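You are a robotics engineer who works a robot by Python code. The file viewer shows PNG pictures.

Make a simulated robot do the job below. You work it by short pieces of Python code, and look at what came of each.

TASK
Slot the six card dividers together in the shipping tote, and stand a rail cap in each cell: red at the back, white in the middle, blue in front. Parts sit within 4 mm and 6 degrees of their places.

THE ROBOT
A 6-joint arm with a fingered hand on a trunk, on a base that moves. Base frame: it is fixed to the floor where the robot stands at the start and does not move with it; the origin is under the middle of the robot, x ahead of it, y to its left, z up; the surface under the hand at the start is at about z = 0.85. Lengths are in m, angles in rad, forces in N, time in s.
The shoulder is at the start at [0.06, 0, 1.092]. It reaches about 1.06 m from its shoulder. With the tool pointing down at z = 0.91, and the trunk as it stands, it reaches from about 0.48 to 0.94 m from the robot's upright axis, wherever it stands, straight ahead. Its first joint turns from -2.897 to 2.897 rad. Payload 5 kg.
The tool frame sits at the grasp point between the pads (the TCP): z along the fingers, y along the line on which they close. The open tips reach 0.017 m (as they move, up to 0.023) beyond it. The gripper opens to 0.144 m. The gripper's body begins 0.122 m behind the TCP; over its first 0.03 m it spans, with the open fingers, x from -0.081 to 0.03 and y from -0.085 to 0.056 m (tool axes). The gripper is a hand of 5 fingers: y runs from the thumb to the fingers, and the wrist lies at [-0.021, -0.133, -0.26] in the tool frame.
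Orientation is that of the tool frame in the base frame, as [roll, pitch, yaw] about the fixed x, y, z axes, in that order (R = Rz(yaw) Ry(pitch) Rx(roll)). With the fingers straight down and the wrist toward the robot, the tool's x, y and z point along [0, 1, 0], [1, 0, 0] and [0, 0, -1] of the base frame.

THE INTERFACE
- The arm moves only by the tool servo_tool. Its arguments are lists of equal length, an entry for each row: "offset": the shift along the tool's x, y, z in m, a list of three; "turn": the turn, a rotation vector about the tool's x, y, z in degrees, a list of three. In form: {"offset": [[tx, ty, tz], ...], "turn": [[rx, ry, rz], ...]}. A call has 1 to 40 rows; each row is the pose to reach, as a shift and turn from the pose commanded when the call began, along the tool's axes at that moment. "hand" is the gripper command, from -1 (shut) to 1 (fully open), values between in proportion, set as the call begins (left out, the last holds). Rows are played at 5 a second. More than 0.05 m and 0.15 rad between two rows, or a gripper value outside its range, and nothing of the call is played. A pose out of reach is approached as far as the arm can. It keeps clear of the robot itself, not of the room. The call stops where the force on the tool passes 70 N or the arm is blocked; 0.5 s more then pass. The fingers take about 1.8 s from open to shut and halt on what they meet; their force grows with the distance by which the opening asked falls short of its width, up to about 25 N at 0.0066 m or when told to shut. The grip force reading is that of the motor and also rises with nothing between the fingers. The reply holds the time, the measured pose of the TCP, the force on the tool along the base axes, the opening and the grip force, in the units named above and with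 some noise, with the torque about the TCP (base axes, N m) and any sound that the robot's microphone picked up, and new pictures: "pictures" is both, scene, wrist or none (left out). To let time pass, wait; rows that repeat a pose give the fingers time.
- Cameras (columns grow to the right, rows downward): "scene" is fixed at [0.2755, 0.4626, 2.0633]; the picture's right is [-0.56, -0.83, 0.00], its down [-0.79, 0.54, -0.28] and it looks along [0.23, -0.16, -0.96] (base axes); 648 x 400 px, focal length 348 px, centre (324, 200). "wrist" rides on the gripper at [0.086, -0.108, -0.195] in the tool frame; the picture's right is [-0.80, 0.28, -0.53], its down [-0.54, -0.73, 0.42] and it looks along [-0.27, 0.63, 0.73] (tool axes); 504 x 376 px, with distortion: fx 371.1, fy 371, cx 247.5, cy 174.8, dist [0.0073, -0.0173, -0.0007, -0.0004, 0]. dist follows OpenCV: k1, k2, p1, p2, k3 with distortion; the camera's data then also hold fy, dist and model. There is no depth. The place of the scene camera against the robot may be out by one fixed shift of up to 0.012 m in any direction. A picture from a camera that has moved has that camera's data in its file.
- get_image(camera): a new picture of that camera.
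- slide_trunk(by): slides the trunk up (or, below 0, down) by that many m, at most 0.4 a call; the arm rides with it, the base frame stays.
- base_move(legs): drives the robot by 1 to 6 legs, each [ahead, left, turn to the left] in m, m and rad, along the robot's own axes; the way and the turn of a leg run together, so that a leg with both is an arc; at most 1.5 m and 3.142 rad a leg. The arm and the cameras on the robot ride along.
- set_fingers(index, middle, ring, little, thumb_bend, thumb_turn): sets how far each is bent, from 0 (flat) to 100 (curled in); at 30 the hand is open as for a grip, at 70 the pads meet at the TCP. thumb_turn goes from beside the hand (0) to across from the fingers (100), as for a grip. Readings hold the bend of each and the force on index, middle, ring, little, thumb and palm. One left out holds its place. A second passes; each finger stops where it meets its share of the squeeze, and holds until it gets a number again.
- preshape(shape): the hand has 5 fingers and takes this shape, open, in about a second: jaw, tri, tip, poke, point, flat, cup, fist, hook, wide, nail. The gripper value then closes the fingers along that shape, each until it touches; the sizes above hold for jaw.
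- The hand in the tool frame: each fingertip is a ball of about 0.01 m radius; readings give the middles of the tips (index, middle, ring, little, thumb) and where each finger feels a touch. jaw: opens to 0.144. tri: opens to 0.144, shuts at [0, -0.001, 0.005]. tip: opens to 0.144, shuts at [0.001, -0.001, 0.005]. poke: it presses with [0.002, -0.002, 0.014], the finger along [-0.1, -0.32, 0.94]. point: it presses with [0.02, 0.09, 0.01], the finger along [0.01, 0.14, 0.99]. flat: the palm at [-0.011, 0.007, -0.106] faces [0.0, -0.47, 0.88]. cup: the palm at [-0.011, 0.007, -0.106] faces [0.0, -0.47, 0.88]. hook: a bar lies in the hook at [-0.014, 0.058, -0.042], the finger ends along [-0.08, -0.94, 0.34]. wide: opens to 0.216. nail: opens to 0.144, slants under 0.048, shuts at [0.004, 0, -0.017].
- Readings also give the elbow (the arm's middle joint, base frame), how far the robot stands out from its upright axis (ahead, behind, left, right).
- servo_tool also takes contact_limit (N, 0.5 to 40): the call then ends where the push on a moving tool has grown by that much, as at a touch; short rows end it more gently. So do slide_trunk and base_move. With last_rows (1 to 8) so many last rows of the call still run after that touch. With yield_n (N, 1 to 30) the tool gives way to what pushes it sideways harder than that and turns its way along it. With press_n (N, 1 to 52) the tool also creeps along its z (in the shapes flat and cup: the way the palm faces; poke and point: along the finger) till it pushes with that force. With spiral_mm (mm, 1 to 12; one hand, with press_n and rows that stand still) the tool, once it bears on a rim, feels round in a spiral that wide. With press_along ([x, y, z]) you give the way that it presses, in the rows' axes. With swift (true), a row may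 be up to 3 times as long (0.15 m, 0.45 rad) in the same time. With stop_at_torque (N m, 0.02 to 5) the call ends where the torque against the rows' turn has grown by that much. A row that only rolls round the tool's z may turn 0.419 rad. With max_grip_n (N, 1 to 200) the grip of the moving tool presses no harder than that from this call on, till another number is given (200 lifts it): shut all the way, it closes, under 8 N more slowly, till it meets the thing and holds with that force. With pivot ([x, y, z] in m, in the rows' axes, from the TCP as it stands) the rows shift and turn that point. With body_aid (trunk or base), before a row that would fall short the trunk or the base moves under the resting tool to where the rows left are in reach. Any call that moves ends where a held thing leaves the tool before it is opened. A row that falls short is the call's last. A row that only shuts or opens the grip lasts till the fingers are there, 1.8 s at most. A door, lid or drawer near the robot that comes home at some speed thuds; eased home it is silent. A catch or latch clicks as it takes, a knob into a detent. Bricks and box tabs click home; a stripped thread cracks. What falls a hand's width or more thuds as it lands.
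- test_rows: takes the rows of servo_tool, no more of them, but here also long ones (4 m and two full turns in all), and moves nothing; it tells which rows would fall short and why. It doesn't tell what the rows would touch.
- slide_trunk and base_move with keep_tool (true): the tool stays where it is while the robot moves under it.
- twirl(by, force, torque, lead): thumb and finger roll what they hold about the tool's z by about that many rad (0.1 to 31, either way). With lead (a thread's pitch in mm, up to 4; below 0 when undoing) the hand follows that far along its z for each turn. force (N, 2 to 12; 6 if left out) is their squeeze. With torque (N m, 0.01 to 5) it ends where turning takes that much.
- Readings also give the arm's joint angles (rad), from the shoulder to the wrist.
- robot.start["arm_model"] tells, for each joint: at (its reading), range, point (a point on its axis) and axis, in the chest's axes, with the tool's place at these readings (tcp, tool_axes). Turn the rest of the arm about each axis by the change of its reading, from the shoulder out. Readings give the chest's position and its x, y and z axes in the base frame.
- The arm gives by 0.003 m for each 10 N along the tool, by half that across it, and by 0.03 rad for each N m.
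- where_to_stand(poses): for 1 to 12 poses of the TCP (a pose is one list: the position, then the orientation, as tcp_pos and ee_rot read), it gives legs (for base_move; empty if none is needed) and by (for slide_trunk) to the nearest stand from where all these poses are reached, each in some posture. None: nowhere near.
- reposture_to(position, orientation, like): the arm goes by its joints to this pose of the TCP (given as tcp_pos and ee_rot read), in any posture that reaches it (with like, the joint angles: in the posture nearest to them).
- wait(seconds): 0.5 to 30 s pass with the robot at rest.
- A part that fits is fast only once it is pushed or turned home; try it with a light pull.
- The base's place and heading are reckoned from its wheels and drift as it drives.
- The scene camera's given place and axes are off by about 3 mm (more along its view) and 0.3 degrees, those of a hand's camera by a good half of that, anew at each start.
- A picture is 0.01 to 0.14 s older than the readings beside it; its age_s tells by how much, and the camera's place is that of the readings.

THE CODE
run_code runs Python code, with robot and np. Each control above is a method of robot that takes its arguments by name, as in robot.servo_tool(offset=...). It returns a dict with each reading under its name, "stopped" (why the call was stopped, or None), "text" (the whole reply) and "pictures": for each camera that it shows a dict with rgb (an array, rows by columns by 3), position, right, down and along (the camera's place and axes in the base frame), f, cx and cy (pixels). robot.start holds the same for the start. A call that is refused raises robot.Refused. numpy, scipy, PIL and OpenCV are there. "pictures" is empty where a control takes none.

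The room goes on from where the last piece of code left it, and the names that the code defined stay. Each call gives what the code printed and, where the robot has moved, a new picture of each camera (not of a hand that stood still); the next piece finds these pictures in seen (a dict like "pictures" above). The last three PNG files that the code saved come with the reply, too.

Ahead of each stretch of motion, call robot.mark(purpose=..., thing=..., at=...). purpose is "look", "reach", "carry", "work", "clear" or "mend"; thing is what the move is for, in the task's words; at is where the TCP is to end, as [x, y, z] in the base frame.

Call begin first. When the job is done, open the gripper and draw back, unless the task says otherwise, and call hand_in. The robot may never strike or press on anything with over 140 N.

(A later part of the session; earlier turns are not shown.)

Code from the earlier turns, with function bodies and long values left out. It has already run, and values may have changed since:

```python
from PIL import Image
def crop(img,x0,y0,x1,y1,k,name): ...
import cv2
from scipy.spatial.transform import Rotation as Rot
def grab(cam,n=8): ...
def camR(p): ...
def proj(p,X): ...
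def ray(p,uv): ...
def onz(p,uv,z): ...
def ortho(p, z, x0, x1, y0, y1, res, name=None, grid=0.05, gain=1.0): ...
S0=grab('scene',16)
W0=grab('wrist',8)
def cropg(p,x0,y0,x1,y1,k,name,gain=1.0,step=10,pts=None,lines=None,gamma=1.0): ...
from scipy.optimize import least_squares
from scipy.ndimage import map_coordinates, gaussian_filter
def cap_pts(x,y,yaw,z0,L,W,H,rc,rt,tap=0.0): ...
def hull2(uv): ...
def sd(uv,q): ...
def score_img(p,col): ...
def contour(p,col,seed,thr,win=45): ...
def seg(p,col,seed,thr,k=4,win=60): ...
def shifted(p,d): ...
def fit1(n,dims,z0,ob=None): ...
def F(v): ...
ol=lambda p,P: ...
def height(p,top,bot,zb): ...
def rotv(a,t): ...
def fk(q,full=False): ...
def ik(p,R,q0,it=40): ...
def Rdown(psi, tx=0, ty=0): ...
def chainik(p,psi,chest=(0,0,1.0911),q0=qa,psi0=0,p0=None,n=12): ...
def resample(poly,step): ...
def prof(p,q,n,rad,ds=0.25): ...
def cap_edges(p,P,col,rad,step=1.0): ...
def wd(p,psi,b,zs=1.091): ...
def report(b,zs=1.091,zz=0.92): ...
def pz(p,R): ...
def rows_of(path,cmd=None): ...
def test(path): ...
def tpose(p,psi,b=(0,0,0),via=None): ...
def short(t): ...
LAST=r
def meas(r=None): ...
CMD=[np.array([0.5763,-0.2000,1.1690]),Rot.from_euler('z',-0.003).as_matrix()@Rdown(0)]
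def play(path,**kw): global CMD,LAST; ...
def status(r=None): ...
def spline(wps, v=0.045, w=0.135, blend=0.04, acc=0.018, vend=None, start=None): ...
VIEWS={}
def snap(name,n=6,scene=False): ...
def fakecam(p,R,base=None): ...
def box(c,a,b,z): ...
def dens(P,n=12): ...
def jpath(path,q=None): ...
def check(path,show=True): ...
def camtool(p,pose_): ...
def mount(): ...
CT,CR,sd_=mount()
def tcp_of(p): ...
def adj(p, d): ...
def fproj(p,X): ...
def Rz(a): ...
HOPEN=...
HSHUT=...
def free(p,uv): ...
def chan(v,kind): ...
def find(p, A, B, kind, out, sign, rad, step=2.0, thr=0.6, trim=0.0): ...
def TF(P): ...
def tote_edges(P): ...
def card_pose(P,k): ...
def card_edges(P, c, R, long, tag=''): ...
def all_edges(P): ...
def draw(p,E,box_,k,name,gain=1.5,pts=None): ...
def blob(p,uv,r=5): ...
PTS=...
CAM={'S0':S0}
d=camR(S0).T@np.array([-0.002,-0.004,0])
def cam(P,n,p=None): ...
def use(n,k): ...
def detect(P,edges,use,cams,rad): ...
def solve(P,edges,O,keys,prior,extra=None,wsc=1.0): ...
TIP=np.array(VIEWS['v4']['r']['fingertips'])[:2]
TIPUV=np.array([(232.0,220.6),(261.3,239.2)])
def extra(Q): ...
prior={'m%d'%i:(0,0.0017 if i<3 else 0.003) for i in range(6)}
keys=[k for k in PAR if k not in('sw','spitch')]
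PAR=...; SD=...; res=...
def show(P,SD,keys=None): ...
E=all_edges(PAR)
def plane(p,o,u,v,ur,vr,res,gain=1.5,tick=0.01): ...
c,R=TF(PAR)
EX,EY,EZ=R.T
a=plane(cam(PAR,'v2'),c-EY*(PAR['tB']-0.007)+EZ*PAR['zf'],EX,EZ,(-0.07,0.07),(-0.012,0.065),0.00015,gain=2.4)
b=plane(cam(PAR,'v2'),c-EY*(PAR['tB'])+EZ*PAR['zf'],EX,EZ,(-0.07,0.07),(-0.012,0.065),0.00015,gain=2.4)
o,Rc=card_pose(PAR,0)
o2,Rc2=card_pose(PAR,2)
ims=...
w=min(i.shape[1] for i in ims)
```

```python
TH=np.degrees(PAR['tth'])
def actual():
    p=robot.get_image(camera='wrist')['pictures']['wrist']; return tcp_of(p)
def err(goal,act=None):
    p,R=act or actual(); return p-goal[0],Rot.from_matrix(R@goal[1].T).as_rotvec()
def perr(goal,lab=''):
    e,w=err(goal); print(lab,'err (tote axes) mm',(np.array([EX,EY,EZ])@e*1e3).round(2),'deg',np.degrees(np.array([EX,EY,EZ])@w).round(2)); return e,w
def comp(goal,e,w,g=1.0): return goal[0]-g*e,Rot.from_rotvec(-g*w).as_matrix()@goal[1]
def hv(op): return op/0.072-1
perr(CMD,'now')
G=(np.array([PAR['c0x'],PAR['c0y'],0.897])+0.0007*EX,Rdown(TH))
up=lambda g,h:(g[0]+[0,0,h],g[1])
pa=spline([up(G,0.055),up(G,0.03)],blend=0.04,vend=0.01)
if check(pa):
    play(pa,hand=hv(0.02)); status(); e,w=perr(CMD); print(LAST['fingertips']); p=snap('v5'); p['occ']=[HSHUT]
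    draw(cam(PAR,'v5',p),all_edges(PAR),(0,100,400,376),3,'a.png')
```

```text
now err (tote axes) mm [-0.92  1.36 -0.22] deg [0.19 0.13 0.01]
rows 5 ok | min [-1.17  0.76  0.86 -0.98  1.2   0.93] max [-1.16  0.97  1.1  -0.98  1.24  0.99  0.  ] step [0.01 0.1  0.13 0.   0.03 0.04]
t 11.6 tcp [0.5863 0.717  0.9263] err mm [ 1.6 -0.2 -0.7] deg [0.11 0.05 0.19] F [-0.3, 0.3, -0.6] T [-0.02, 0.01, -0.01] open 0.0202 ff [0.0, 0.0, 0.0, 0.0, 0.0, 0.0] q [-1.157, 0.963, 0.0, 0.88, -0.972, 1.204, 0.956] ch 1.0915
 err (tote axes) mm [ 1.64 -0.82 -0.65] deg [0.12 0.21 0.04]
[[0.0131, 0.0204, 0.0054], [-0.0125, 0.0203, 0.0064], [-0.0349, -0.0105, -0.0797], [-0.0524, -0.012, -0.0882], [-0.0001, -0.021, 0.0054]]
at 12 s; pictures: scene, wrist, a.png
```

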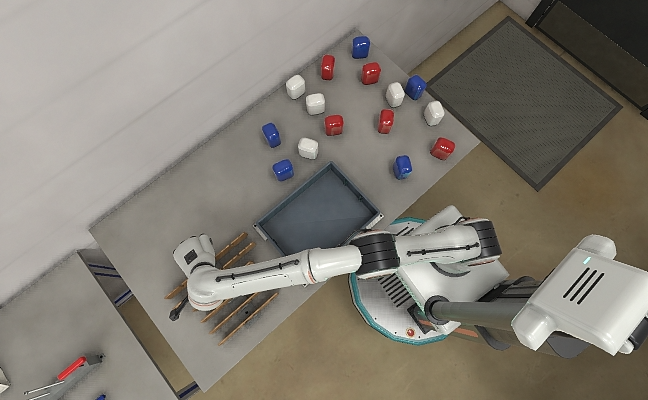

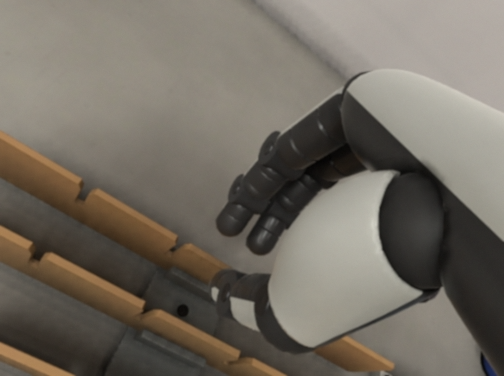

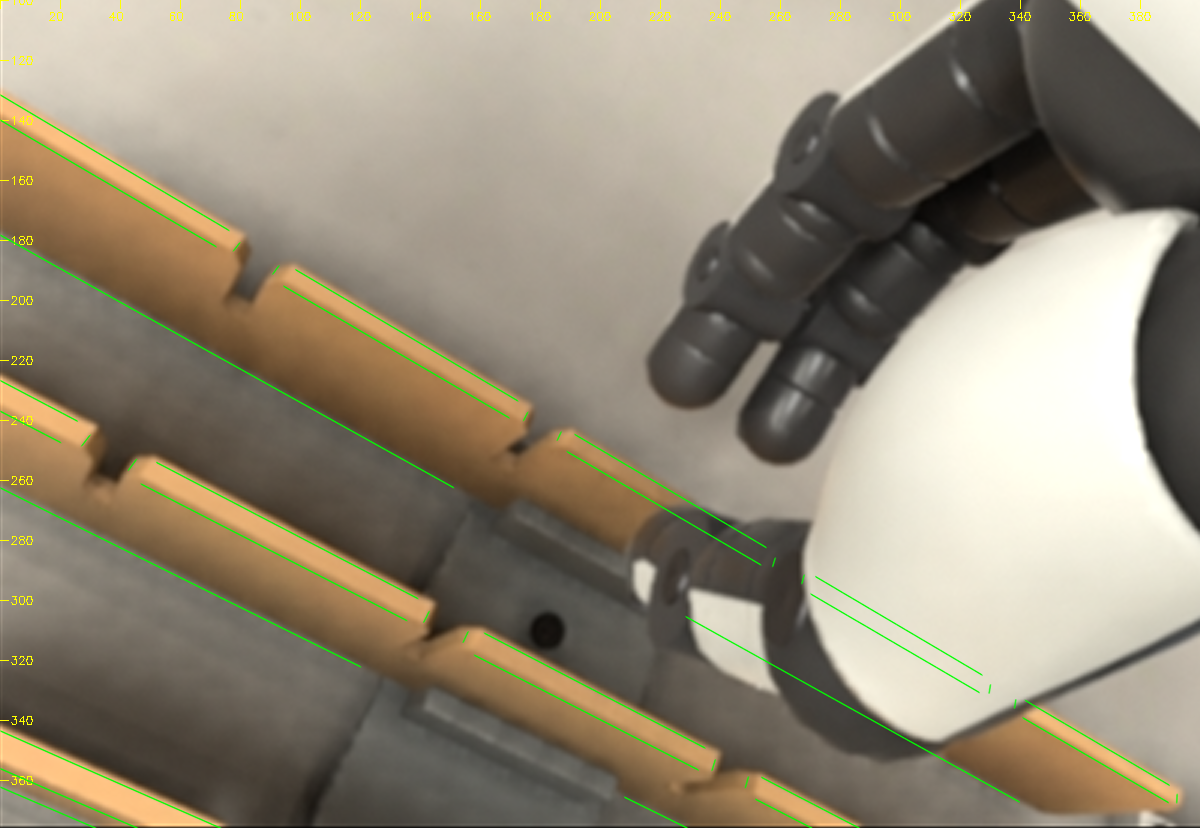

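```python
def addview(n,sp=0.0003,sr=0.0007):
    CAM[n]=VIEWS[n]
    for i in range(6): PAR['%s_%d'%(n,i)]=0; prior['%s_%d'%(n,i)]=(0,sp if i<3 else sr)
addview('v5'); use0=use
def use(n,k):
    if n=='v5': return k[0]=='c'
    return use0(n,k)
keys=[k for k in PAR if k not in('sw','spitch')]
O=detect(PAR,all_edges,use,CAM,2); PAR,SD,res=solve(PAR,all_edges,O,keys,prior,extra,wsc=1.5); O_base=O
show(PAR,SD)
c,R=TF(PAR); EX,EY,EZ=R.T; TH=np.degrees(PAR['tth'])
G=(np.array([PAR['c0x'],PAR['c0y'],PAR['zc']-0.009])+0.0004*EX,Rdown(np.degrees(PAR['c0a'])))
e,w=err(CMD)
g=comp(G,e,w*np.array([0,0,1]))
pa=spline([g],acc=0.008)
play(pa,contact_limit=6); status(); perr(G)
```

```text
tx 506.77±1.17, ty 323.52±0.78, tth 7.51±0.07, tA 120.61±0.21, tB 165.05±0.20, tw 9.05±0.07, zr 911.28±1.43, zf 856.28±1.49, cH 48.92±0.41, cT 4.29±0.03, cL 162.35±0.22, cS 117.05±0.69, pitch 66.92±0.10, ch 1.06±0.04, zc 905.95±1.41, c0x 584.46±1.13, c0y 717.17±0.76, c0a 7.50±0.07, c0t -0.30±0.26, c1x 539.73±1.11, c1y 711.39±0.75, c1a 7.49±0.07, c1t -0.35±0.20, c2x 494.96±1.11, c2y 705.26±0.99, c2a 7.51±0.07, c2t -0.51±0.16, c3x 450.01±1.19, c3y 700.50±3.00, c3a 7.64±0.21, c3t -0.00±1.72, c4x 405.48±1.20, c4y 694.40±3.00, c4a 7.71±0.21, c4t -0.00±1.72, c5x 360.84±1.21, c5y 687.90±3.00, c5a 7.70±0.21, c5t 0.00±1.72, s1x 616.50±2.39, s1y 517.22±0.84, s1z 864.42±3.85, s2x 560.91±1.76, s2y 714.15±0.84, s2z 862.09±3.78, m0 0.11±0.71, S0 13.42±4.50, m1 0.28±0.80, S1 8.40±4.47, m2 -0.05±1.60, S2 1.75±2.06, m3 1.73±1.96, S3 7.21±3.66, m4 0.61±1.45, S4 -6.84±3.69, m5 0.28±0.93, S5 -4.71±1.34, v2_0 -0.06±0.29, v2_1 0.08±0.29, v2_2 0.01±0.30, v2_3 -0.38±0.72, v2_4 0.11±0.66, v2_5 0.44±0.68, v3_0 0.04±0.24, v3_1 -0.26±0.29, v3_2 -0.23±0.29, v3_3 0.71±0.69, v3_4 -0.01±0.57, v3_5 -0.22±0.51, v4_0 0.29±0.27, v4_1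 -0.15±0.25, v4_2 0.19±0.23, v4_3 -0.34±0.60, v4_4 0.28±0.63, v4_5 0.28±0.48, v5_0 -0.28±0.30, v5_1 0.31±0.29, v5_2 0.02±0.23, v5_3 0.24±0.64, v5_4 -0.36±0.69, v5_5 -0.49±0.55
t 13.4 tcp [0.5835 0.7174 0.8977] err mm [ 0.4 -0.4  0.1] deg [ 0.23 -0.    0.29] F [-0.1, 0.5, -0.1] T [-0.01, 0.01, -0.01] open 0.0202 ff [0.1, 0.1, 0.0, 0.0, 0.0, 0.0] q [-1.159, 0.986, 0.0, 0.913, -0.977, 1.15, 1.016] ch 1.0915
 err (tote axes) mm [-0.47 -0.72  0.1 ] deg [ 0.08 -0.03  0.01]
at 13 s; pictures: scene, wrist
```

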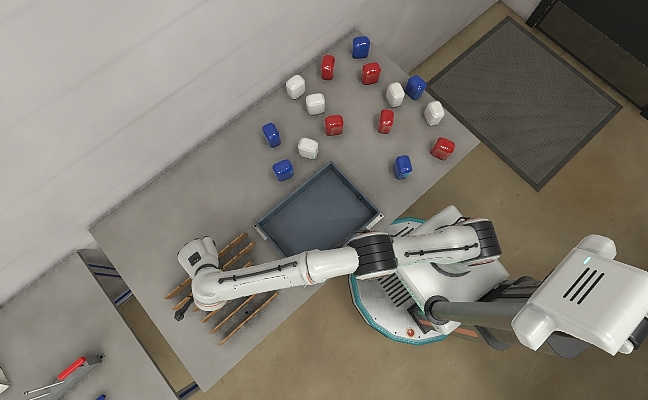

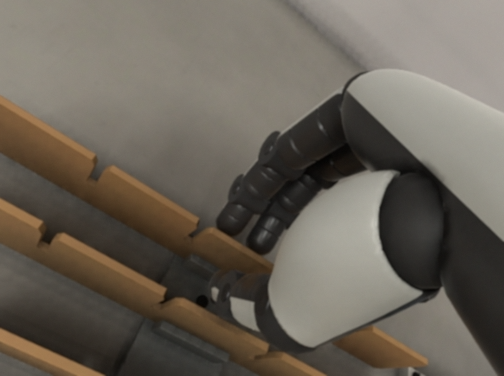

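```python
p=snap('v6'); p['occ']=[HSHUT]
play([CMD],hand=-1); status(); perr(G); print(LAST['fingertips'],LAST['gripper_force']); print(LAST['text'])
p=snap('g0'); p['occ']=[HSHUT]
draw(cam(PAR,'g0',p),all_edges(PAR),(0,80,440,376),3,'a.png');
```

```text
t 14.7 tcp [0.5834 0.7174 0.8975] err mm [ 0.3 -0.4 -0.1] deg [ 0.07 -0.08  0.06] F [1.1, 0.6, 0.0] T [0.04, -0.03, -0.01] open 0.0001 ff [10.5, 7.5, 0.0, 0.1, 16.1, 0.0] q [-1.159, 0.984, 0.0, 0.915, -0.979, 1.15, 1.019] ch 1.0915
 err (tote axes) mm [-0.45 -0.71 -0.13] deg [ 0.09 -0.07 -0.01]
[[0.012, 0.0079, 0.0059], [-0.0131, 0.0075, 0.0048], [-0.035, -0.0096, -0.0823], [-0.0517, -0.0108, -0.09], [-0.0005, -0.0125, 0.0042]] 25.2
clock: 14.7
tcp_pos: [0.5834, 0.7174, 0.8975]
ee_rot: [3.14, -0.001, 1.702]
force: [1.1, 0.6, 0.0]
mean force: [0.36, -0.02, 0.26]
wrist_torque: [0.04, -0.03, -0.01]
opening: 0.0001
gripper_force: 25.2
shape: tri
bend: [70.0, 70.0, 96.0, 97.0, 69.0, 100.0]
finger forces: [10.5, 7.5, 0.0, 0.1, 16.1, 0.0]
fingertips: [[0.012, 0.0079, 0.0059], [-0.0131, 0.0075, 0.0048], [-0.035, -0.0096, -0.0823], [-0.0517, -0.0108, -0.09], [-0.0005, -0.0125, 0.0042]]
touch: [[0.0126, 0.0006, 0.0068], [-0.0128, 0.0011, 0.0054], -, -, [0.0001, -0.0033, 0.0036]]
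joint angles: [-1.159, 0.984, 0.0, 0.915, -0.979, 1.15, 1.019]
elbow: [0.2915, 0.3106, 1.2551]
joints allow a turn about the tool's z of: [0.349, -1.745]
trunk travel left (down, up): [-0.501, 0.089]
robot x, y, heading: [0.1037, 0.0166, -0.0]
stands out: [0.547, 0.319, 0.787, 0.319]
chest position: [0.1058, 0.0204, 1.0915]
chest axes: [[1.0, -0.0024, -0.0007], [0.0024, 1.0, -0.0026], [0.0007, 0.0026, 1.0]]
at 15 s; pictures: scene, wrist, a.png
```

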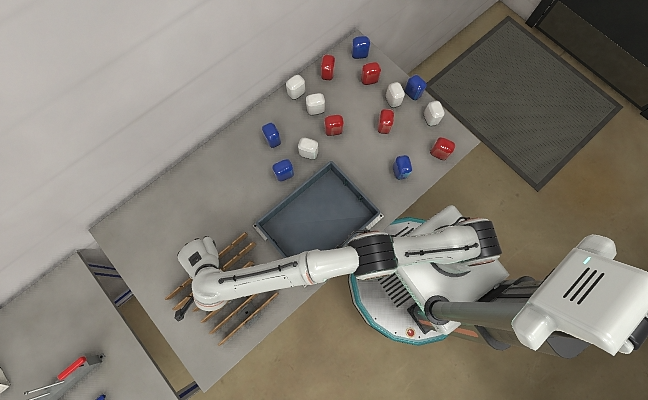

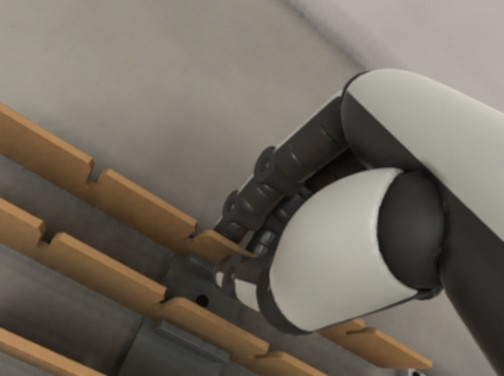

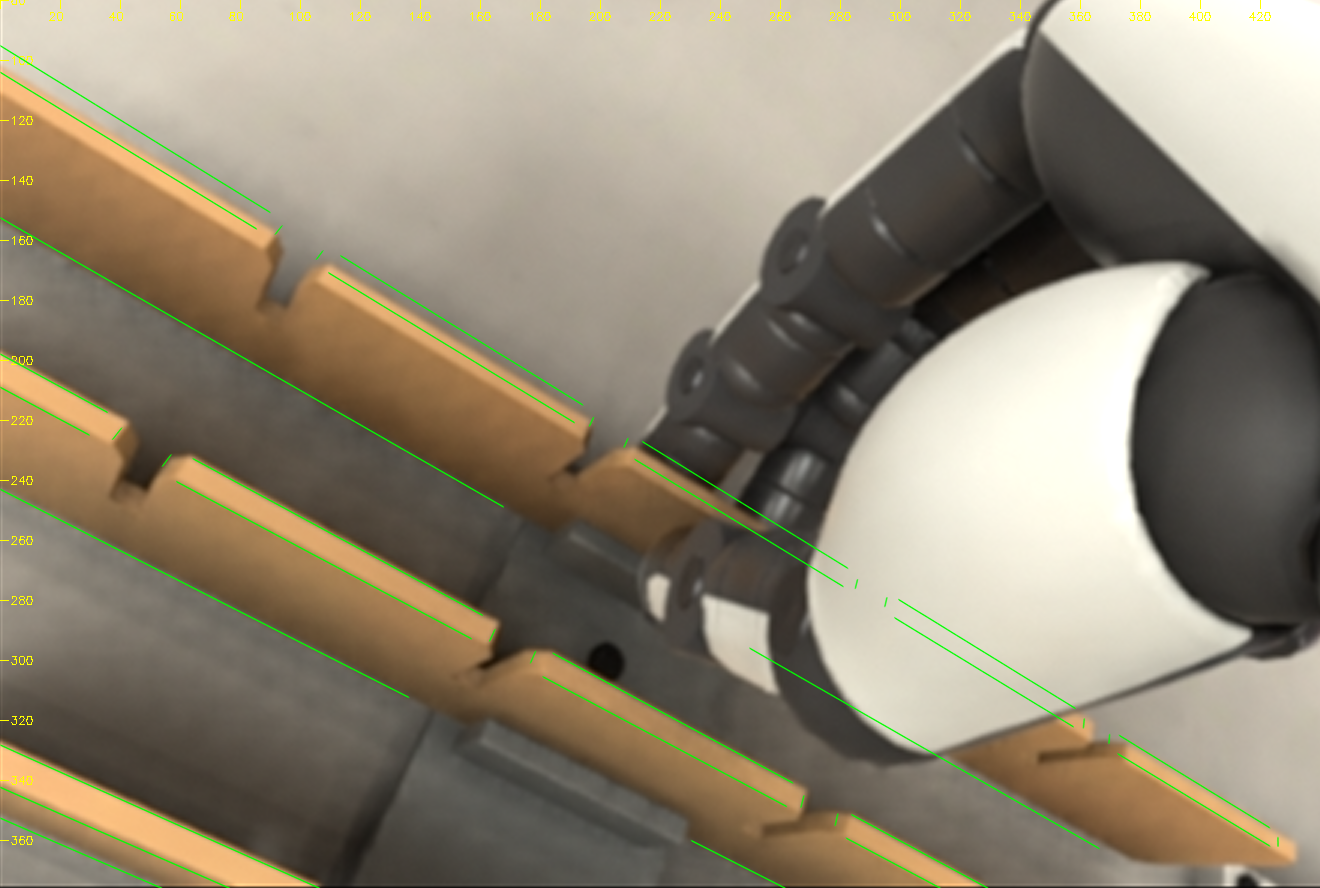

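```python
GX=0.0408
TCc=np.array([PAR['tx'],PAR['ty'],0])
goal=(TCc+EX*(GX+0.0012)+[0,0,0.897+0.064],Rdown(TH))
robot.mark(purpose='carry',thing='first long card divider',at=(goal[0]-[0,0,0.064]).tolist())
pa=spline([up(CMD,0.08),up(goal,0.016),goal],blend=0.04,acc=0.012)
if check(pa):
    play(pa); status(); perr(goal); print(LAST['fingertips'])
    p=snap('h0',8,scene=True); p['occ']=[HSHUT]
    draw(cam(PAR,'h0',p),tote_edges(PAR),(0,60,460,376),3,'a.png')
    draw(cam(PAR,'S0',VIEWS['h0_s']),tote_edges(PAR),(240,150,400,300),6,'b.png')
```

```text
rows 14 ok | min [-1.16 -0.05  0.83 -1.01  0.61  0.89] max [-0.82  0.98  2.28 -0.97  1.28  1.2   0.  ] step [0.05 0.15 0.23 0.03 0.1  0.08]
t 18.0 tcp [0.5464 0.33   0.9608] err mm [-2.   1.  -0.2] deg [ 0.17 -0.    0.18] F [0.3, 1.3, -0.7] T [-0.03, 0.0, 0.02] open 0.0006 ff [12.6, 10.8, 0.0, 0.0, 23.4, 0.0] q [-0.824, -0.04, 0.0, 2.283, -1.007, 0.614, 1.199] ch 1.0905
 err (tote axes) mm [-1.62  1.73 -0.58] deg [0.23 0.08 0.11]
[[0.0121, 0.0067, 0.0059], [-0.0131, 0.0075, 0.0048], [-0.0348, -0.0068, -0.0915], [-0.0527, -0.0069, -0.0993], [0.0001, -0.011, 0.0032]]
at 18 s; pictures: scene, wrist, a.png, b.png
```

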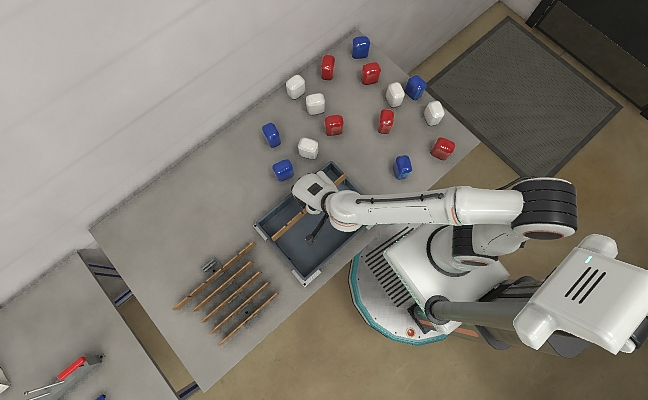

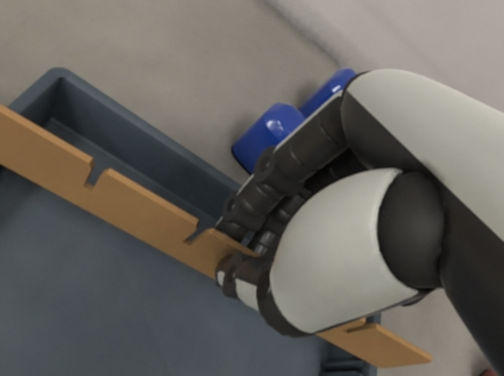

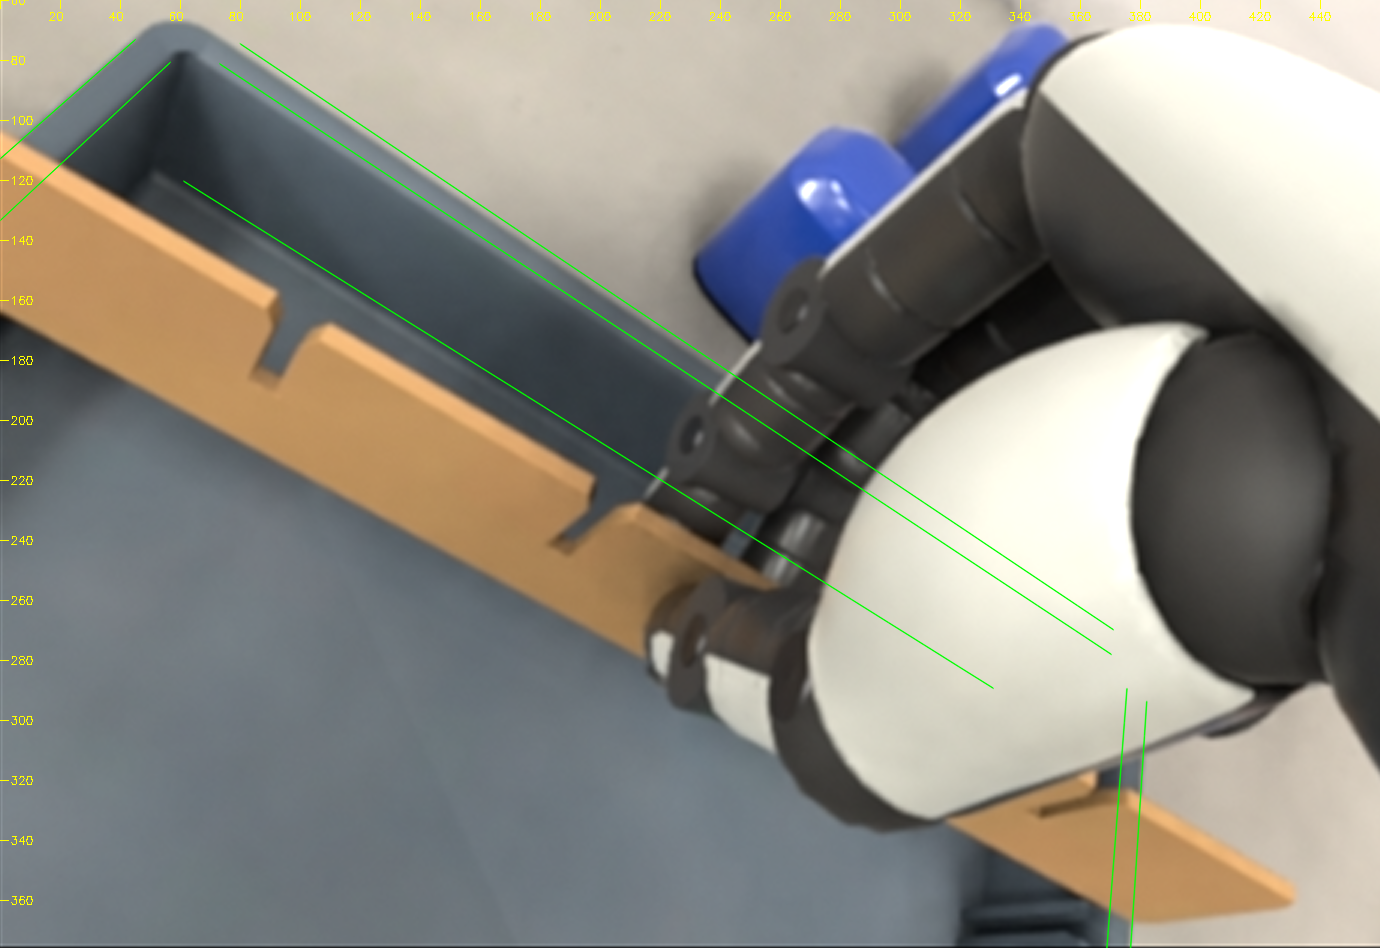

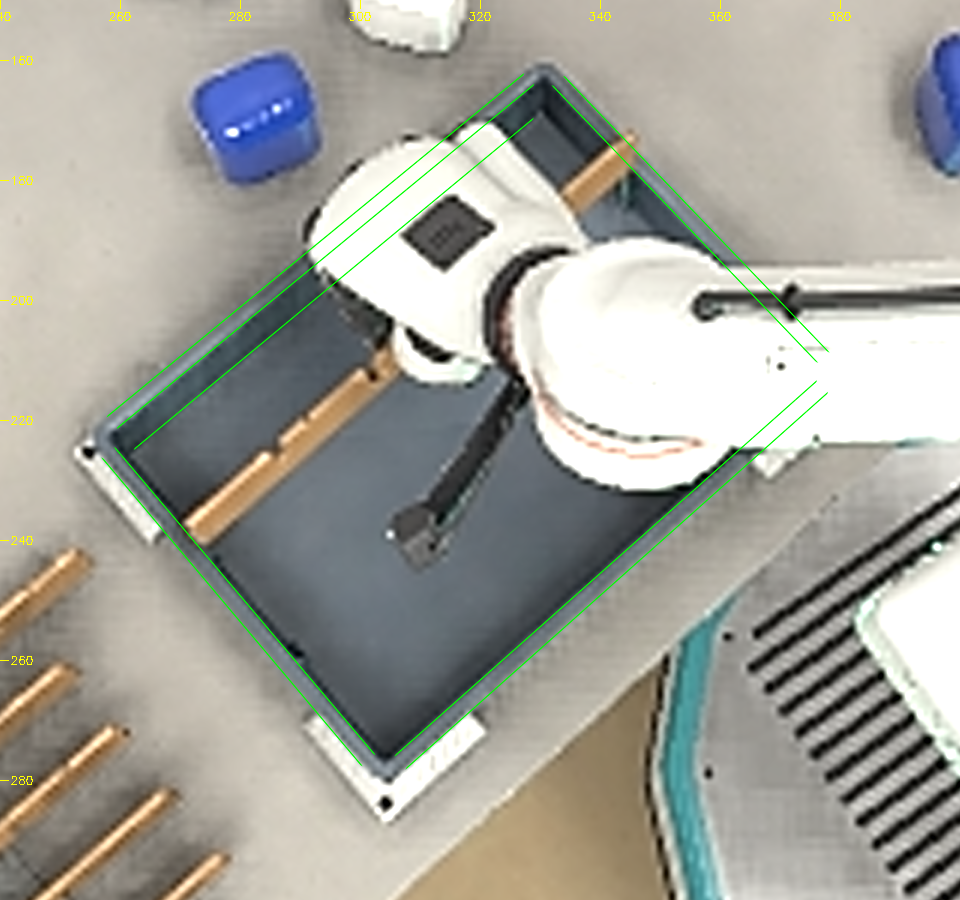

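```python
PAR.update(kL=0.1638,kS=0.1193,kH=0.0495,kT=0.0042,kc=0.002,kcz=0.003,sw=0.0027,sc=0.002,scz=0.005,sd=0.026,spitch=0.0814)
def profile(P,long):
    L=P['kL'] if long else P['kS']; H=P['kH']; c=P['kc']; cz=P['kcz']; w=P['sw']; s=P['sc']; sz=P['scz']; d=P['sd']
    pts=[(-L,-cz),(-L+c,0)]
    if long:
        for y in (np.arange(4)-1.5)*P['pitch']: pts+=[(y-w-s,0),(y-w,-sz),(y-w,-d),(y+w,-d),(y+w,-sz),(y+w+s,0)]
    pts+=[(L-c,0),(L,-cz),(L,-H+cz),(L-c,-H)]
    if not long:
        for y in np.array([.5,-.5])*P['spitch']: pts+=[(y+w+s,-H),(y+w,-H+sz),(y+w,-H+d),(y-w,-H+d),(y-w,-H+sz),(y-w-s,-H)]
    pts+=[(-L+c,-H),(-L,-H+cz)]
    return np.array(pts)
def card_geo(P,c,R,long):
    pr=profile(P,long); T=P['kT']/2; n=len(pr)
    return [c+np.c_[np.full(n,s*T),pr]@R.T for s in (-1,1)]
def card_edges2(P,c,R,long,tag):
    pr=profile(P,long); n=len(pr); Fc=card_geo(P,c,R,long); E={}
    d=np.roll(pr,-1,0)-pr; d/=np.linalg.norm(d,axis=1,keepdims=True); N=np.c_[np.zeros(n),-d[:,1],d[:,0]]@R.T
    for i in range(n):
        for j in (0,1): E['%s:%d:%d'%(tag,i,j)]=(Fc[j][i],Fc[j][(i+1)%n],N[i],'or',-1)
    return E
def card_mask(p,Fc,k=4):
    h,w=p['rgb'].shape[:2]; m=np.zeros((h*k,w*k),np.uint8); n=len(Fc[0])
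    def fill(X):
        X=dens(np.vstack([X,X[:1]]),8); cc=(X-p['position'])@camR(p)
        if (cc[:,2]<0.03).any(): return
        uv=np.clip(fproj(p,X),-3000,3000); cv2.fillPoly(m,[np.round((uv*k+(k-1)/2)*4).astype(np.int32)],1,shift=2)
    for f in Fc: fill(f)
    for i in range(n): fill(np.array([Fc[0][i],Fc[0][(i+1)%n],Fc[1][(i+1)%n],Fc[1][i]]))
    return m
def inmask(m,uv,k=4):
    q=np.round(uv*k+(k-1)/2).astype(int); q[:,0]=np.clip(q[:,0],0,m.shape[1]-1); q[:,1]=np.clip(q[:,1],0,m.shape[0]-1); return m[q[:,1],q[:,0]]>0
def det_card(P,n,c,R,long,tag,rad,others=(),thr=4):
    p=cam(P,n); Fc=card_geo(P,c,R,long); m=card_mask(p,Fc); E=card_edges2(P,c,R,long,tag); O=[]; wr='dist' in p
    near=int((p['position']-c)@R[:,0]>0)
    for k,(a,b,o,kd,s) in E.items():
        j=int(k[-1]); vis=o@(p['position']-(a+b)/2)>0; L=np.linalg.norm(b-a)
        if not wr and L<0.03: continue
        if j==(1-near if vis else near):
            out=o if j==near else R[:,0]*(2*j-1)
            f=find(p,a,b,'or',out,-1,rad if wr else rad*0.6,step=3.0 if L>0.03 else 1.5,thr=thr,trim=1.5 if wr else 1)
            if f is None: continue
            t,e,nn=f; uv=fproj(p,a+t[:,None]*(b-a)); ok=~inmask(m,uv+nn*1.0)&~inmask(m,uv+nn*2.5)
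            for om in others: ok&=~inmask(om,uv+nn*2.5)&~inmask(om,uv-nn*1.0)
            if ok.any(): O.append((n,k,t[ok],e[ok],nn[ok]))
        elif j==near and vis and wr and o@R[:,2]>0.99 and L>0.03:
            f=find(p,a,b,'lum',R[:,0]*(1-2*j),1,min(rad,2.5),step=3.0,thr=1.5,trim=3)
            if f is not None: O.append((n,k)+f)
    return O,m
def det_tote(P,n,ks,rad,masks=()):
    p=cam(P,n); O=[]; wr='dist' in p
    for k,(a,b,o,kd,s) in tote_edges(P).items():
        if k not in ks: continue
        f=find(p,a,b,kd,o,s,rad if wr else rad*0.5,step=3.0)
        if f is None: continue
        t,e,nn=f; ok=np.ones(len(t),bool); uv=fproj(p,a+t[:,None]*(b-a))
        for m in masks:
            md=cv2.dilate(m,np.ones((41,41) if wr else (17,17),np.uint8)); ok&=~inmask(md,uv)
        if ok.any(): O.append((n,k,t[ok],e[ok],nn[ok]))
    return O
def hpose(P,tag):
    # held card pose, in tote axes: offset of its mid-top, and rotation vector
    c,R=TF(P); return c+R@np.array([P[tag+'x'],P[tag+'y'],P[tag+'z']]),R@Rot.from_rotvec([P[tag+'rx'],P[tag+'ry'],P[tag+'rz']]).as_matrix()@Rz(P[tag+'q'])
def sethpose(P,tag,c_,R_,q):
    c,R=TF(P); P[tag+'x'],P[tag+'y'],P[tag+'z']=R.T@(c_-c); P[tag+'q']=q; P[tag+'rx'],P[tag+'ry'],P[tag+'rz']=Rot.from_matrix(R.T@R_@Rz(q).T).as_rotvec()
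def autoocc(p,bright=185):
    # robot in the scene picture: where it differs from the start and is not card coloured
    f=p['rgbf']; d=np.abs(f-S0['rgbf']).max(2)>25; org=(f[...,0]-f[...,2])>18
    m=(d&~cv2.dilate(org.astype(np.uint8),np.ones((3,3),np.uint8)).astype(bool)&((f.mean(2)>140)|(f.mean(2)<40))).astype(np.uint8)
    m=cv2.morphologyEx(m,cv2.MORPH_OPEN,np.ones((2,2),np.uint8)); m=cv2.morphologyEx(m,cv2.MORPH_CLOSE,np.ones((7,7),np.uint8)); m=cv2.dilate(m,np.ones((7,7),np.uint8))
    cs,_=cv2.findContours(m,cv2.RETR_EXTERNAL,cv2.CHAIN_APPROX_SIMPLE); p['occ']=[c[:,0] for c in cs if cv2.contourArea(c)>150]
HGRIP=np.array([(210,262),(214,228),(212,216),(225,188),(262,143),(338,83),(360,63),(410,63),(504,105),(504,376),(478,376),(438,298),(418,308),(366,320),(304,342),(270,338),(213,300)])
VIEWS['h0']['occ']=[HGRIP]; addview('h0',0.0012,0.003); CAM['h0_s']=VIEWS['h0_s']; autoocc(CAM['h0_s'])
pT,RT=tcp_of(VIEWS['h0'])
sethpose(PAR,'A',pT+[0,0,0.0085]-EX*0.001+EY*0.0007,TF(PAR)[1]@rotv(np.array([0,1.,0]),0.07),0)
def edgesA(P):
    E=tote_edges(P); E.update(card_edges2(P,*hpose(P,'A'),True,'A')); return E
def report_res(res): print(' '.join('%s/%s(%d)%.2f|%.2f'%(a,b,c,np.median(d),np.std(d)) for a,b,c,d in res))
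kA=['A'+s for s in ('x','y','z','rx','ry','rz')]+['h0_%d'%i for i in range(6)]
for rad in (8,4,2):
    O1,m1=det_card(PAR,'h0',*hpose(PAR,'A'),True,'A',rad); O2,m2=det_card(PAR,'h0_s',*hpose(PAR,'A'),True,'A',min(rad,3))
    O=O1+O2+det_tote(PAR,'h0',('bi','bo','li','lo','ri','ro','bf'),min(rad,4.5),[m1])
    PAR,SD,res=solve(PAR,edgesA,O,kA,prior,wsc=1.0); show(PAR,SD)
report_res(res)
draw(cam(PAR,'h0'),edgesA(PAR),(0,60,460,376),3,'a.png',pts=np.vstack([o[3] for o in O if o[0]=='h0']))
draw(cam(PAR,'h0_s'),edgesA(PAR),(240,150,400,300),6,'b.png',pts=np.vstack([o[3] for o in O if o[0]=='h0_s']));
```

```text
Ax 41.41±0.24, Ay 0.14±0.31, Az 971.52±0.28, Arx -6.34±1.97, Ary 42.18±2.33, Arz 21.56±1.69, h0_0 2.17±0.79, h0_1 -0.39±0.52, h0_2 1.14±0.23, h0_3 2.22±1.54, h0_4 -2.78±2.16, h0_5 0.88±1.07
Ax 41.12±0.22, Ay 0.06±0.31, Az 972.09±0.32, Arx -7.10±2.02, Ary 39.65±2.16, Arz 21.38±1.51, h0_0 2.33±0.77, h0_1 -0.40±0.52, h0_2 0.92±0.27, h0_3 1.98±1.56, h0_4 -2.87±2.11, h0_5 0.95±0.94
Ax 41.07±0.22, Ay 0.12±0.30, Az 972.17±0.28, Arx -7.40±2.05, Ary 39.07±2.10, Arz 21.20±1.50, h0_0 2.10±0.75, h0_1 -0.50±0.52, h0_2 0.92±0.26, h0_3 1.71±1.54, h0_4 -2.15±2.12, h0_5 0.84±0.89
h0/A:1:0(20)-0.06|0.06 h0/A:1:1(21)0.00|0.07 h0/A:2:1(4)0.26|0.04 h0/A:3:1(1)0.78|0.00 h0/A:7:0(1)0.04|0.00 h0/A:14:1(3)-0.02|0.13 h0/A:15:1(11)-0.08|0.20 h0/A:16:1(2)-0.10|0.05 h0/A:17:0(6)0.10|0.00 h0/A:18:1(1)1.34|0.00 h0/A:19:0(34)0.11|0.07 h0/A:19:1(34)-0.18|0.07 h0/A:20:1(3)0.69|0.06 h0/A:21:0(8)0.16|0.05 h0/A:22:1(5)-0.39|0.06 h0/A:23:1(11)0.04|0.09 h0/A:24:1(3)0.58|0.17 h0/A:25:0(32)0.10|0.04 h0/A:25:1(34)-0.19|0.13 h0/A:29:0(101)-0.16|0.12 h0/A:30:0(2)0.47|0.02 h0/A:31:0(15)0.01|0.09 h0_s/A:1:1(5)-0.05|0.04 h0_s/A:13:1(1)0.15|0.00 h0_s/A:19:1(6)0.03|0.04 h0_s/A:25:1(6)-0.03|0.03 h0_s/A:27:0(1)-0.12|0.00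 h0_s/A:29:0(18)-0.08|0.05 h0_s/A:31:0(1)0.50|0.00 h0/bi(63)0.10|0.06 h0/li(13)-0.36|0.09 h0/ri(1)-0.20|0.00 h0/bo(62)0.01|0.13 h0/lo(14)0.33|0.08 h0/bf(60)-0.10|0.10
at 18 s; pictures: a.png, b.png
```

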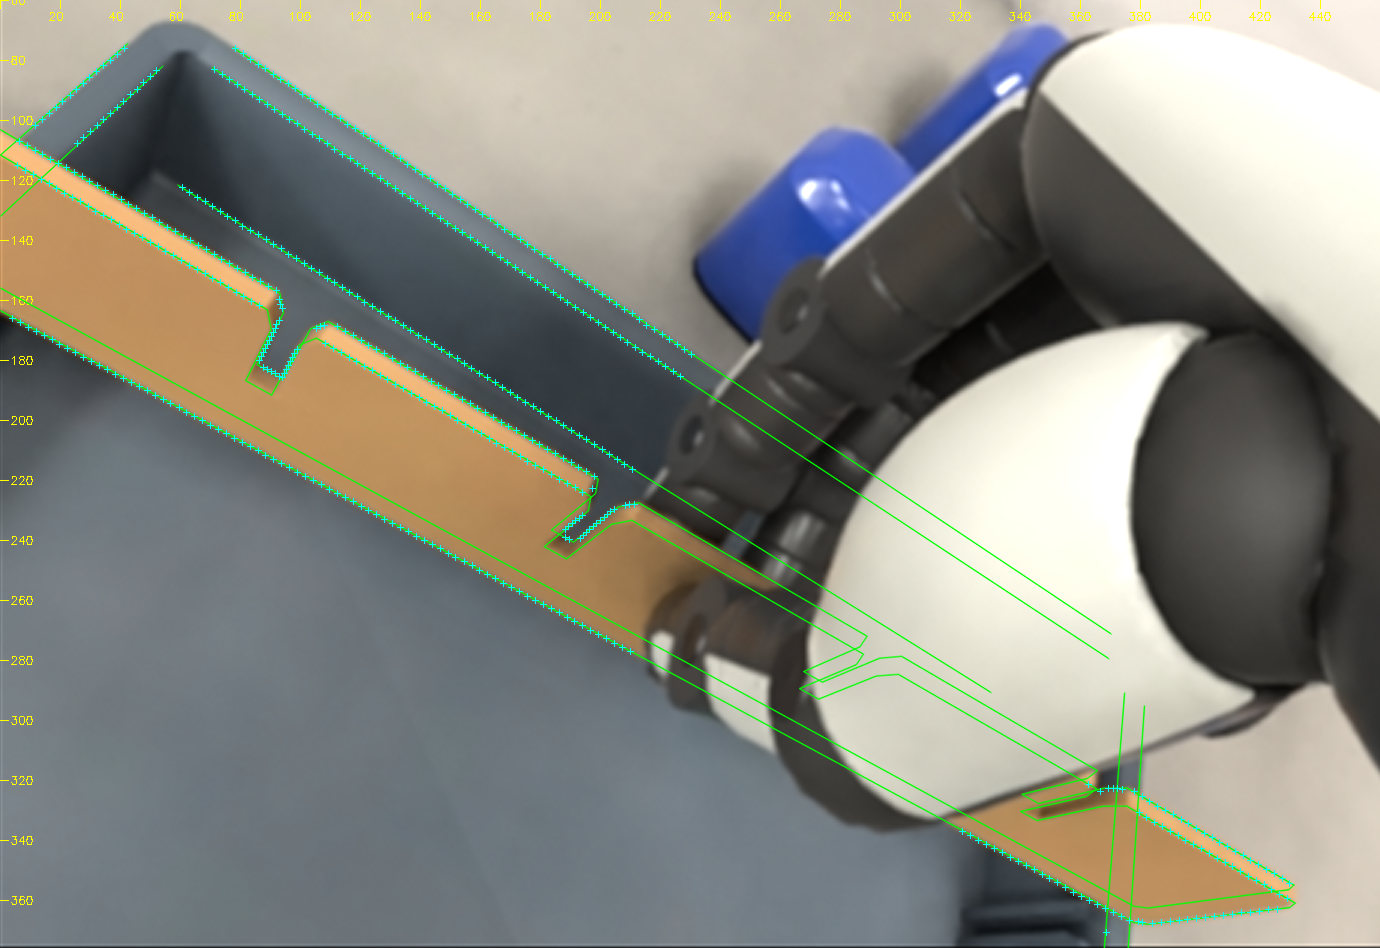

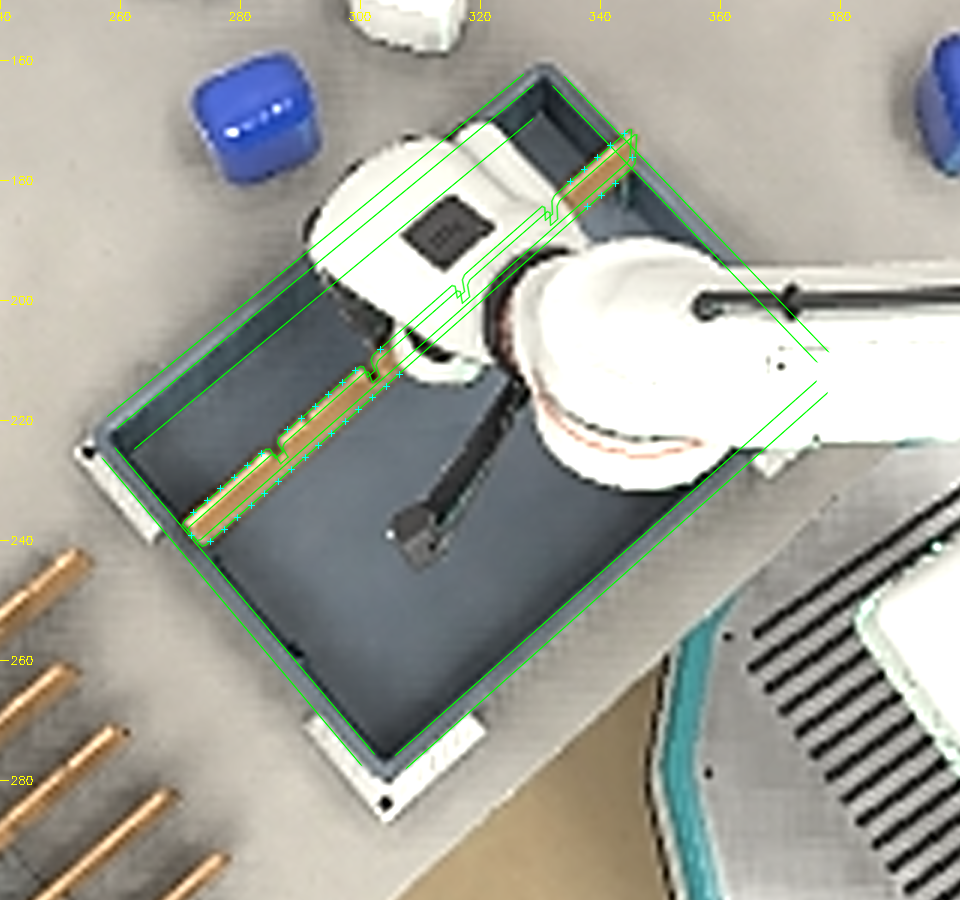

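```python
def want(x,y,z,q=0,P=None):
    c,R=TF(P or PAR); return c+R@np.array([x,y,z]),R@Rz(q)
def moveobj(cur,des,cmd=None):
    cmd=cmd or CMD; dR=des[1]@cur[1].T; return des[0]+dR@(cmd[0]-cur[0]),dR@cmd[1]
PLACED=[]
def fit_held(n,tag,long,rads=(8,4,2),tk=('bi','bo','li','lo','ri','ro','bf'),pics=True,placed=None,box_=(0,40,480,376)):
    global PAR
    placed=PLACED if placed is None else placed
    def edges(P):
        E=tote_edges(P); E.update(card_edges2(P,*hpose(P,tag),long,tag))
        for t,l in placed: E.update(card_edges2(P,*hpose(P,t),l,t))
        return E
    ks=[tag+s for s in ('x','y','z','rx','ry','rz')]+['%s_%d'%(n,i) for i in range(6)]
    for rad in rads:
        om=[card_mask(cam(PAR,n),card_geo(PAR,*hpose(PAR,t),l)) for t,l in placed]
        oms=[card_mask(cam(PAR,n+'_s'),card_geo(PAR,*hpose(PAR,t),l)) for t,l in placed]
        O1,m1=det_card(PAR,n,*hpose(PAR,tag),long,tag,rad,om); O2,m2=det_card(PAR,n+'_s',*hpose(PAR,tag),long,tag,min(rad,3),oms)
        O=O1+O2+det_tote(PAR,n,tk,min(rad,4.5),[m1]+om)
        for i,(t,l) in enumerate(placed):
            md=cv2.dilate(m1,np.ones((17,17),np.uint8))
            O+=[o for o in det_card(PAR,n,*hpose(PAR,t),l,t,min(rad,4),[md]+om[:i]+om[i+1:])[0]]
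        PAR,SD,res=solve(PAR,edges,O,ks,prior,wsc=1.0)
    print(tag,'mm',[round(PAR[tag+s]*1e3,2) for s in 'xyz'],'deg',[round(np.degrees(PAR[tag+'r'+s]),2) for s in 'xyz'],'sd',[round(SD[k]*1e3,2) for k in ks[:6]],'rms',np.sqrt(np.mean(np.concatenate([r[3] for r in res])**2)).round(2),'cam',[round(PAR[k]*1e3,1) for k in ks[6:]])
    OBS[n]=O
    if pics:
        draw(cam(PAR,n),edges(PAR),box_,2.5,'a.png',pts=np.vstack([o[3] for o in O if o[0]==n]))
        sp=[o[3] for o in O if o[0]!=n]
        draw(cam(PAR,n+'_s'),edges(PAR),(240,150,400,300),5,'b.png',pts=np.vstack(sp) if sp else None)
    return hpose(PAR,tag)
OBS={'h0':O}
def look(n,occ,prev=None):
    p=snap(n,8,scene=True); p['occ']=[occ]; addview(n,0.0012,0.003); CAM[n+'_s']=VIEWS[n+'_s']; autoocc(CAM[n+'_s'])
    if prev:
        for i in range(6): PAR['%s_%d'%(n,i)]=PAR['%s_%d'%(prev,i)]
def carry_guess(tag,n0,n1,tag1=None,q=None):
    a=cam(PAR,n0); b=cam(PAR,n1); c_,R_=hpose(PAR,tag); dR=camR(b)@camR(a).T
    sethpose(PAR,tag1 or tag,b['position']+dR@(c_-a['position']),dR@R_,PAR[tag+'q'] if q is None else q)
D=want(GX,0,0.9635)
g=moveobj(hpose(PAR,'A'),D)
play(spline([g],acc=0.006)); status()
look('h1',HGRIP,'h0'); carry_guess('A','h0','h1','A1'); fit_held('h1','A1',True,rads=(4,2));
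```

```text
t 19.0 tcp [0.5481 0.3288 0.953 ] err mm [-0.5 -0.2  0.6] deg [ 0.11  0.15 -0.05] F [0.6, -0.7, -0.7] T [0.02, 0.0, 0.04] open 0.0006 ff [12.4, 10.9, 0.0, 0.0, 23.4, 0.0] q [-0.84, -0.033, 0.0, 2.314, -1.134, 0.604, 1.368] ch 1.0905
A1 mm [np.float64(42.41), np.float64(-1.34), np.float64(963.51)] deg [np.float64(-0.01), np.float64(0.25), np.float64(-0.21)] sd [np.float64(0.21), np.float64(0.28), np.float64(0.26), np.float64(1.79), np.float64(2.16), np.float64(1.45)] rms 0.2 cam [np.float64(1.1), np.float64(-0.6), np.float64(2.1), np.float64(3.0), np.float64(-2.2), np.float64(1.2)]
at 19 s; pictures: scene, wrist, a.png, b.png
```

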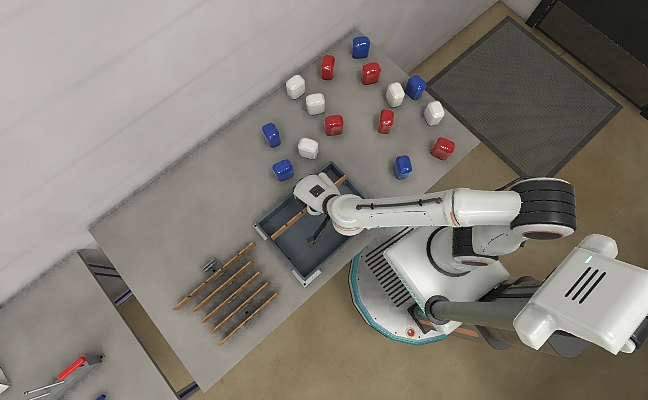

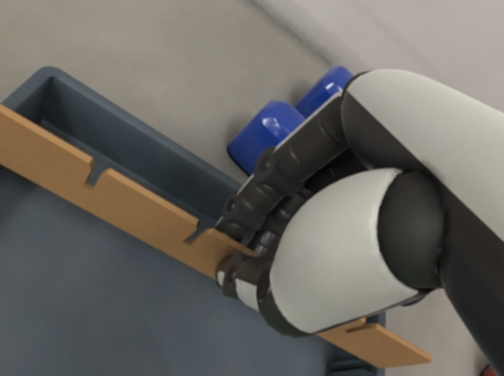

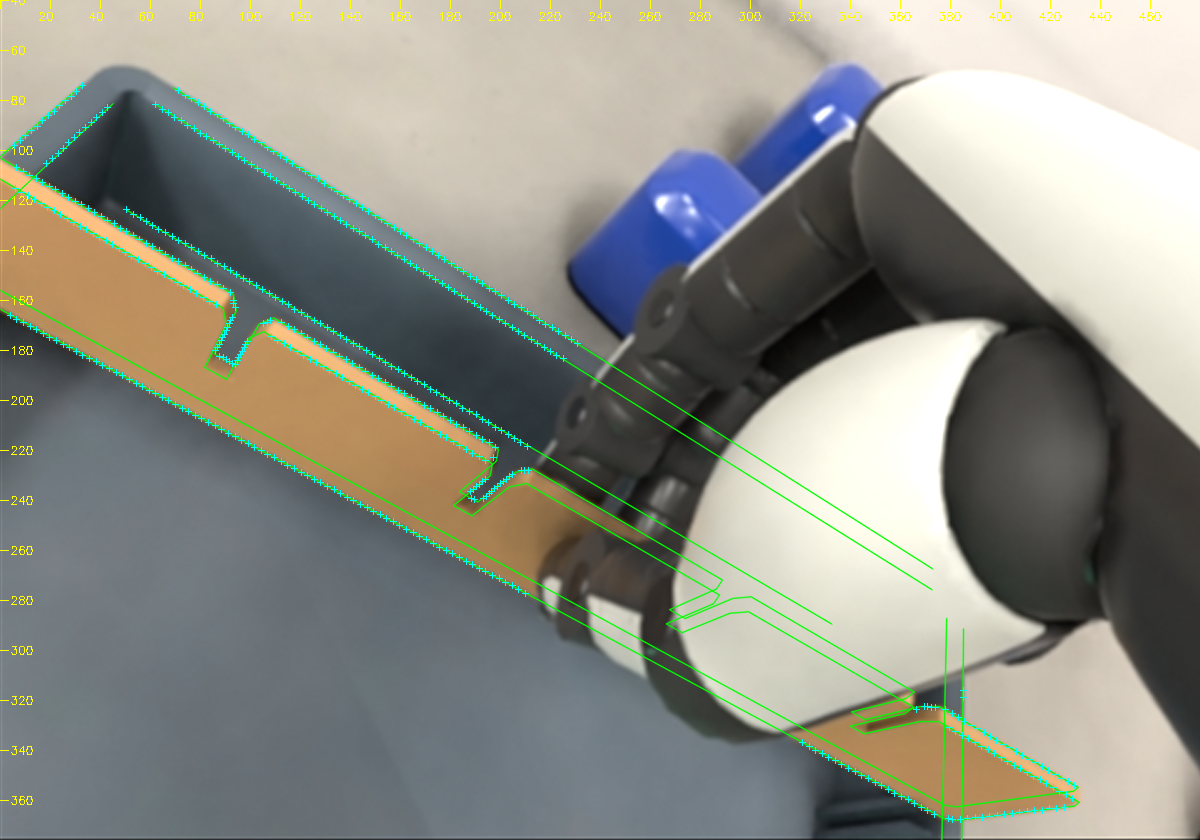

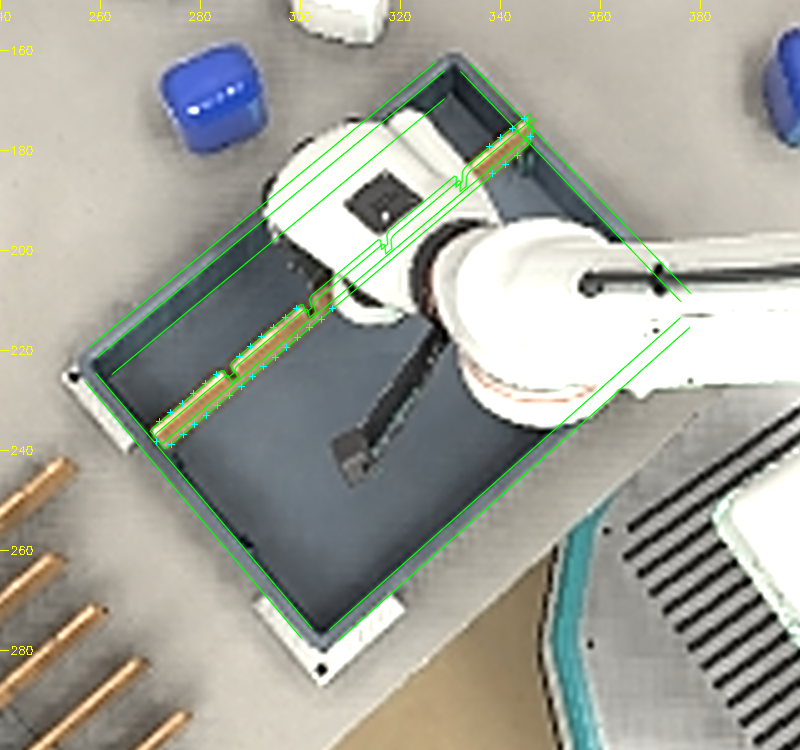

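```python
cur=hpose(PAR,'A1')
g1=moveobj(cur,want(GX,0,0.9625)); g2=moveobj(cur,want(GX,0,0.946))
pa=[g1]+spline([g2],start=g1,acc=0.006)
play(pa,contact_limit=4); status()
look('h2',HGRIP,'h1'); carry_guess('A1','h1','h2','A2'); fit_held('h2','A2',True,rads=(4,2));
```

```text
t 20.4 tcp [0.5467 0.328  0.9357] err mm [-0.1 -2.1  0.8] deg [ 0.02  0.22 -0.09] F [0.1, -0.2, 1.2] T [0.17, 0.04, 0.03] open 0.0001 ff [11.8, 10.5, 0.0, 0.1, 22.7, 0.0] q [-0.845, -0.003, 0.0, 2.334, -1.208, 0.576, 1.468] ch 1.0905
A2 mm [np.float64(40.86), np.float64(-1.79), np.float64(945.97)] deg [np.float64(4.24), np.float64(2.43), np.float64(0.96)] sd [np.float64(0.21), np.float64(0.27), np.float64(0.26), np.float64(2.43), np.float64(2.34), np.float64(1.6)] rms 0.27 cam [np.float64(2.9), np.float64(0.9), np.float64(0.5), np.float64(1.6), np.float64(-3.6), np.float64(2.9)]
at 20 s; pictures: scene, wrist, a.png, b.png
```

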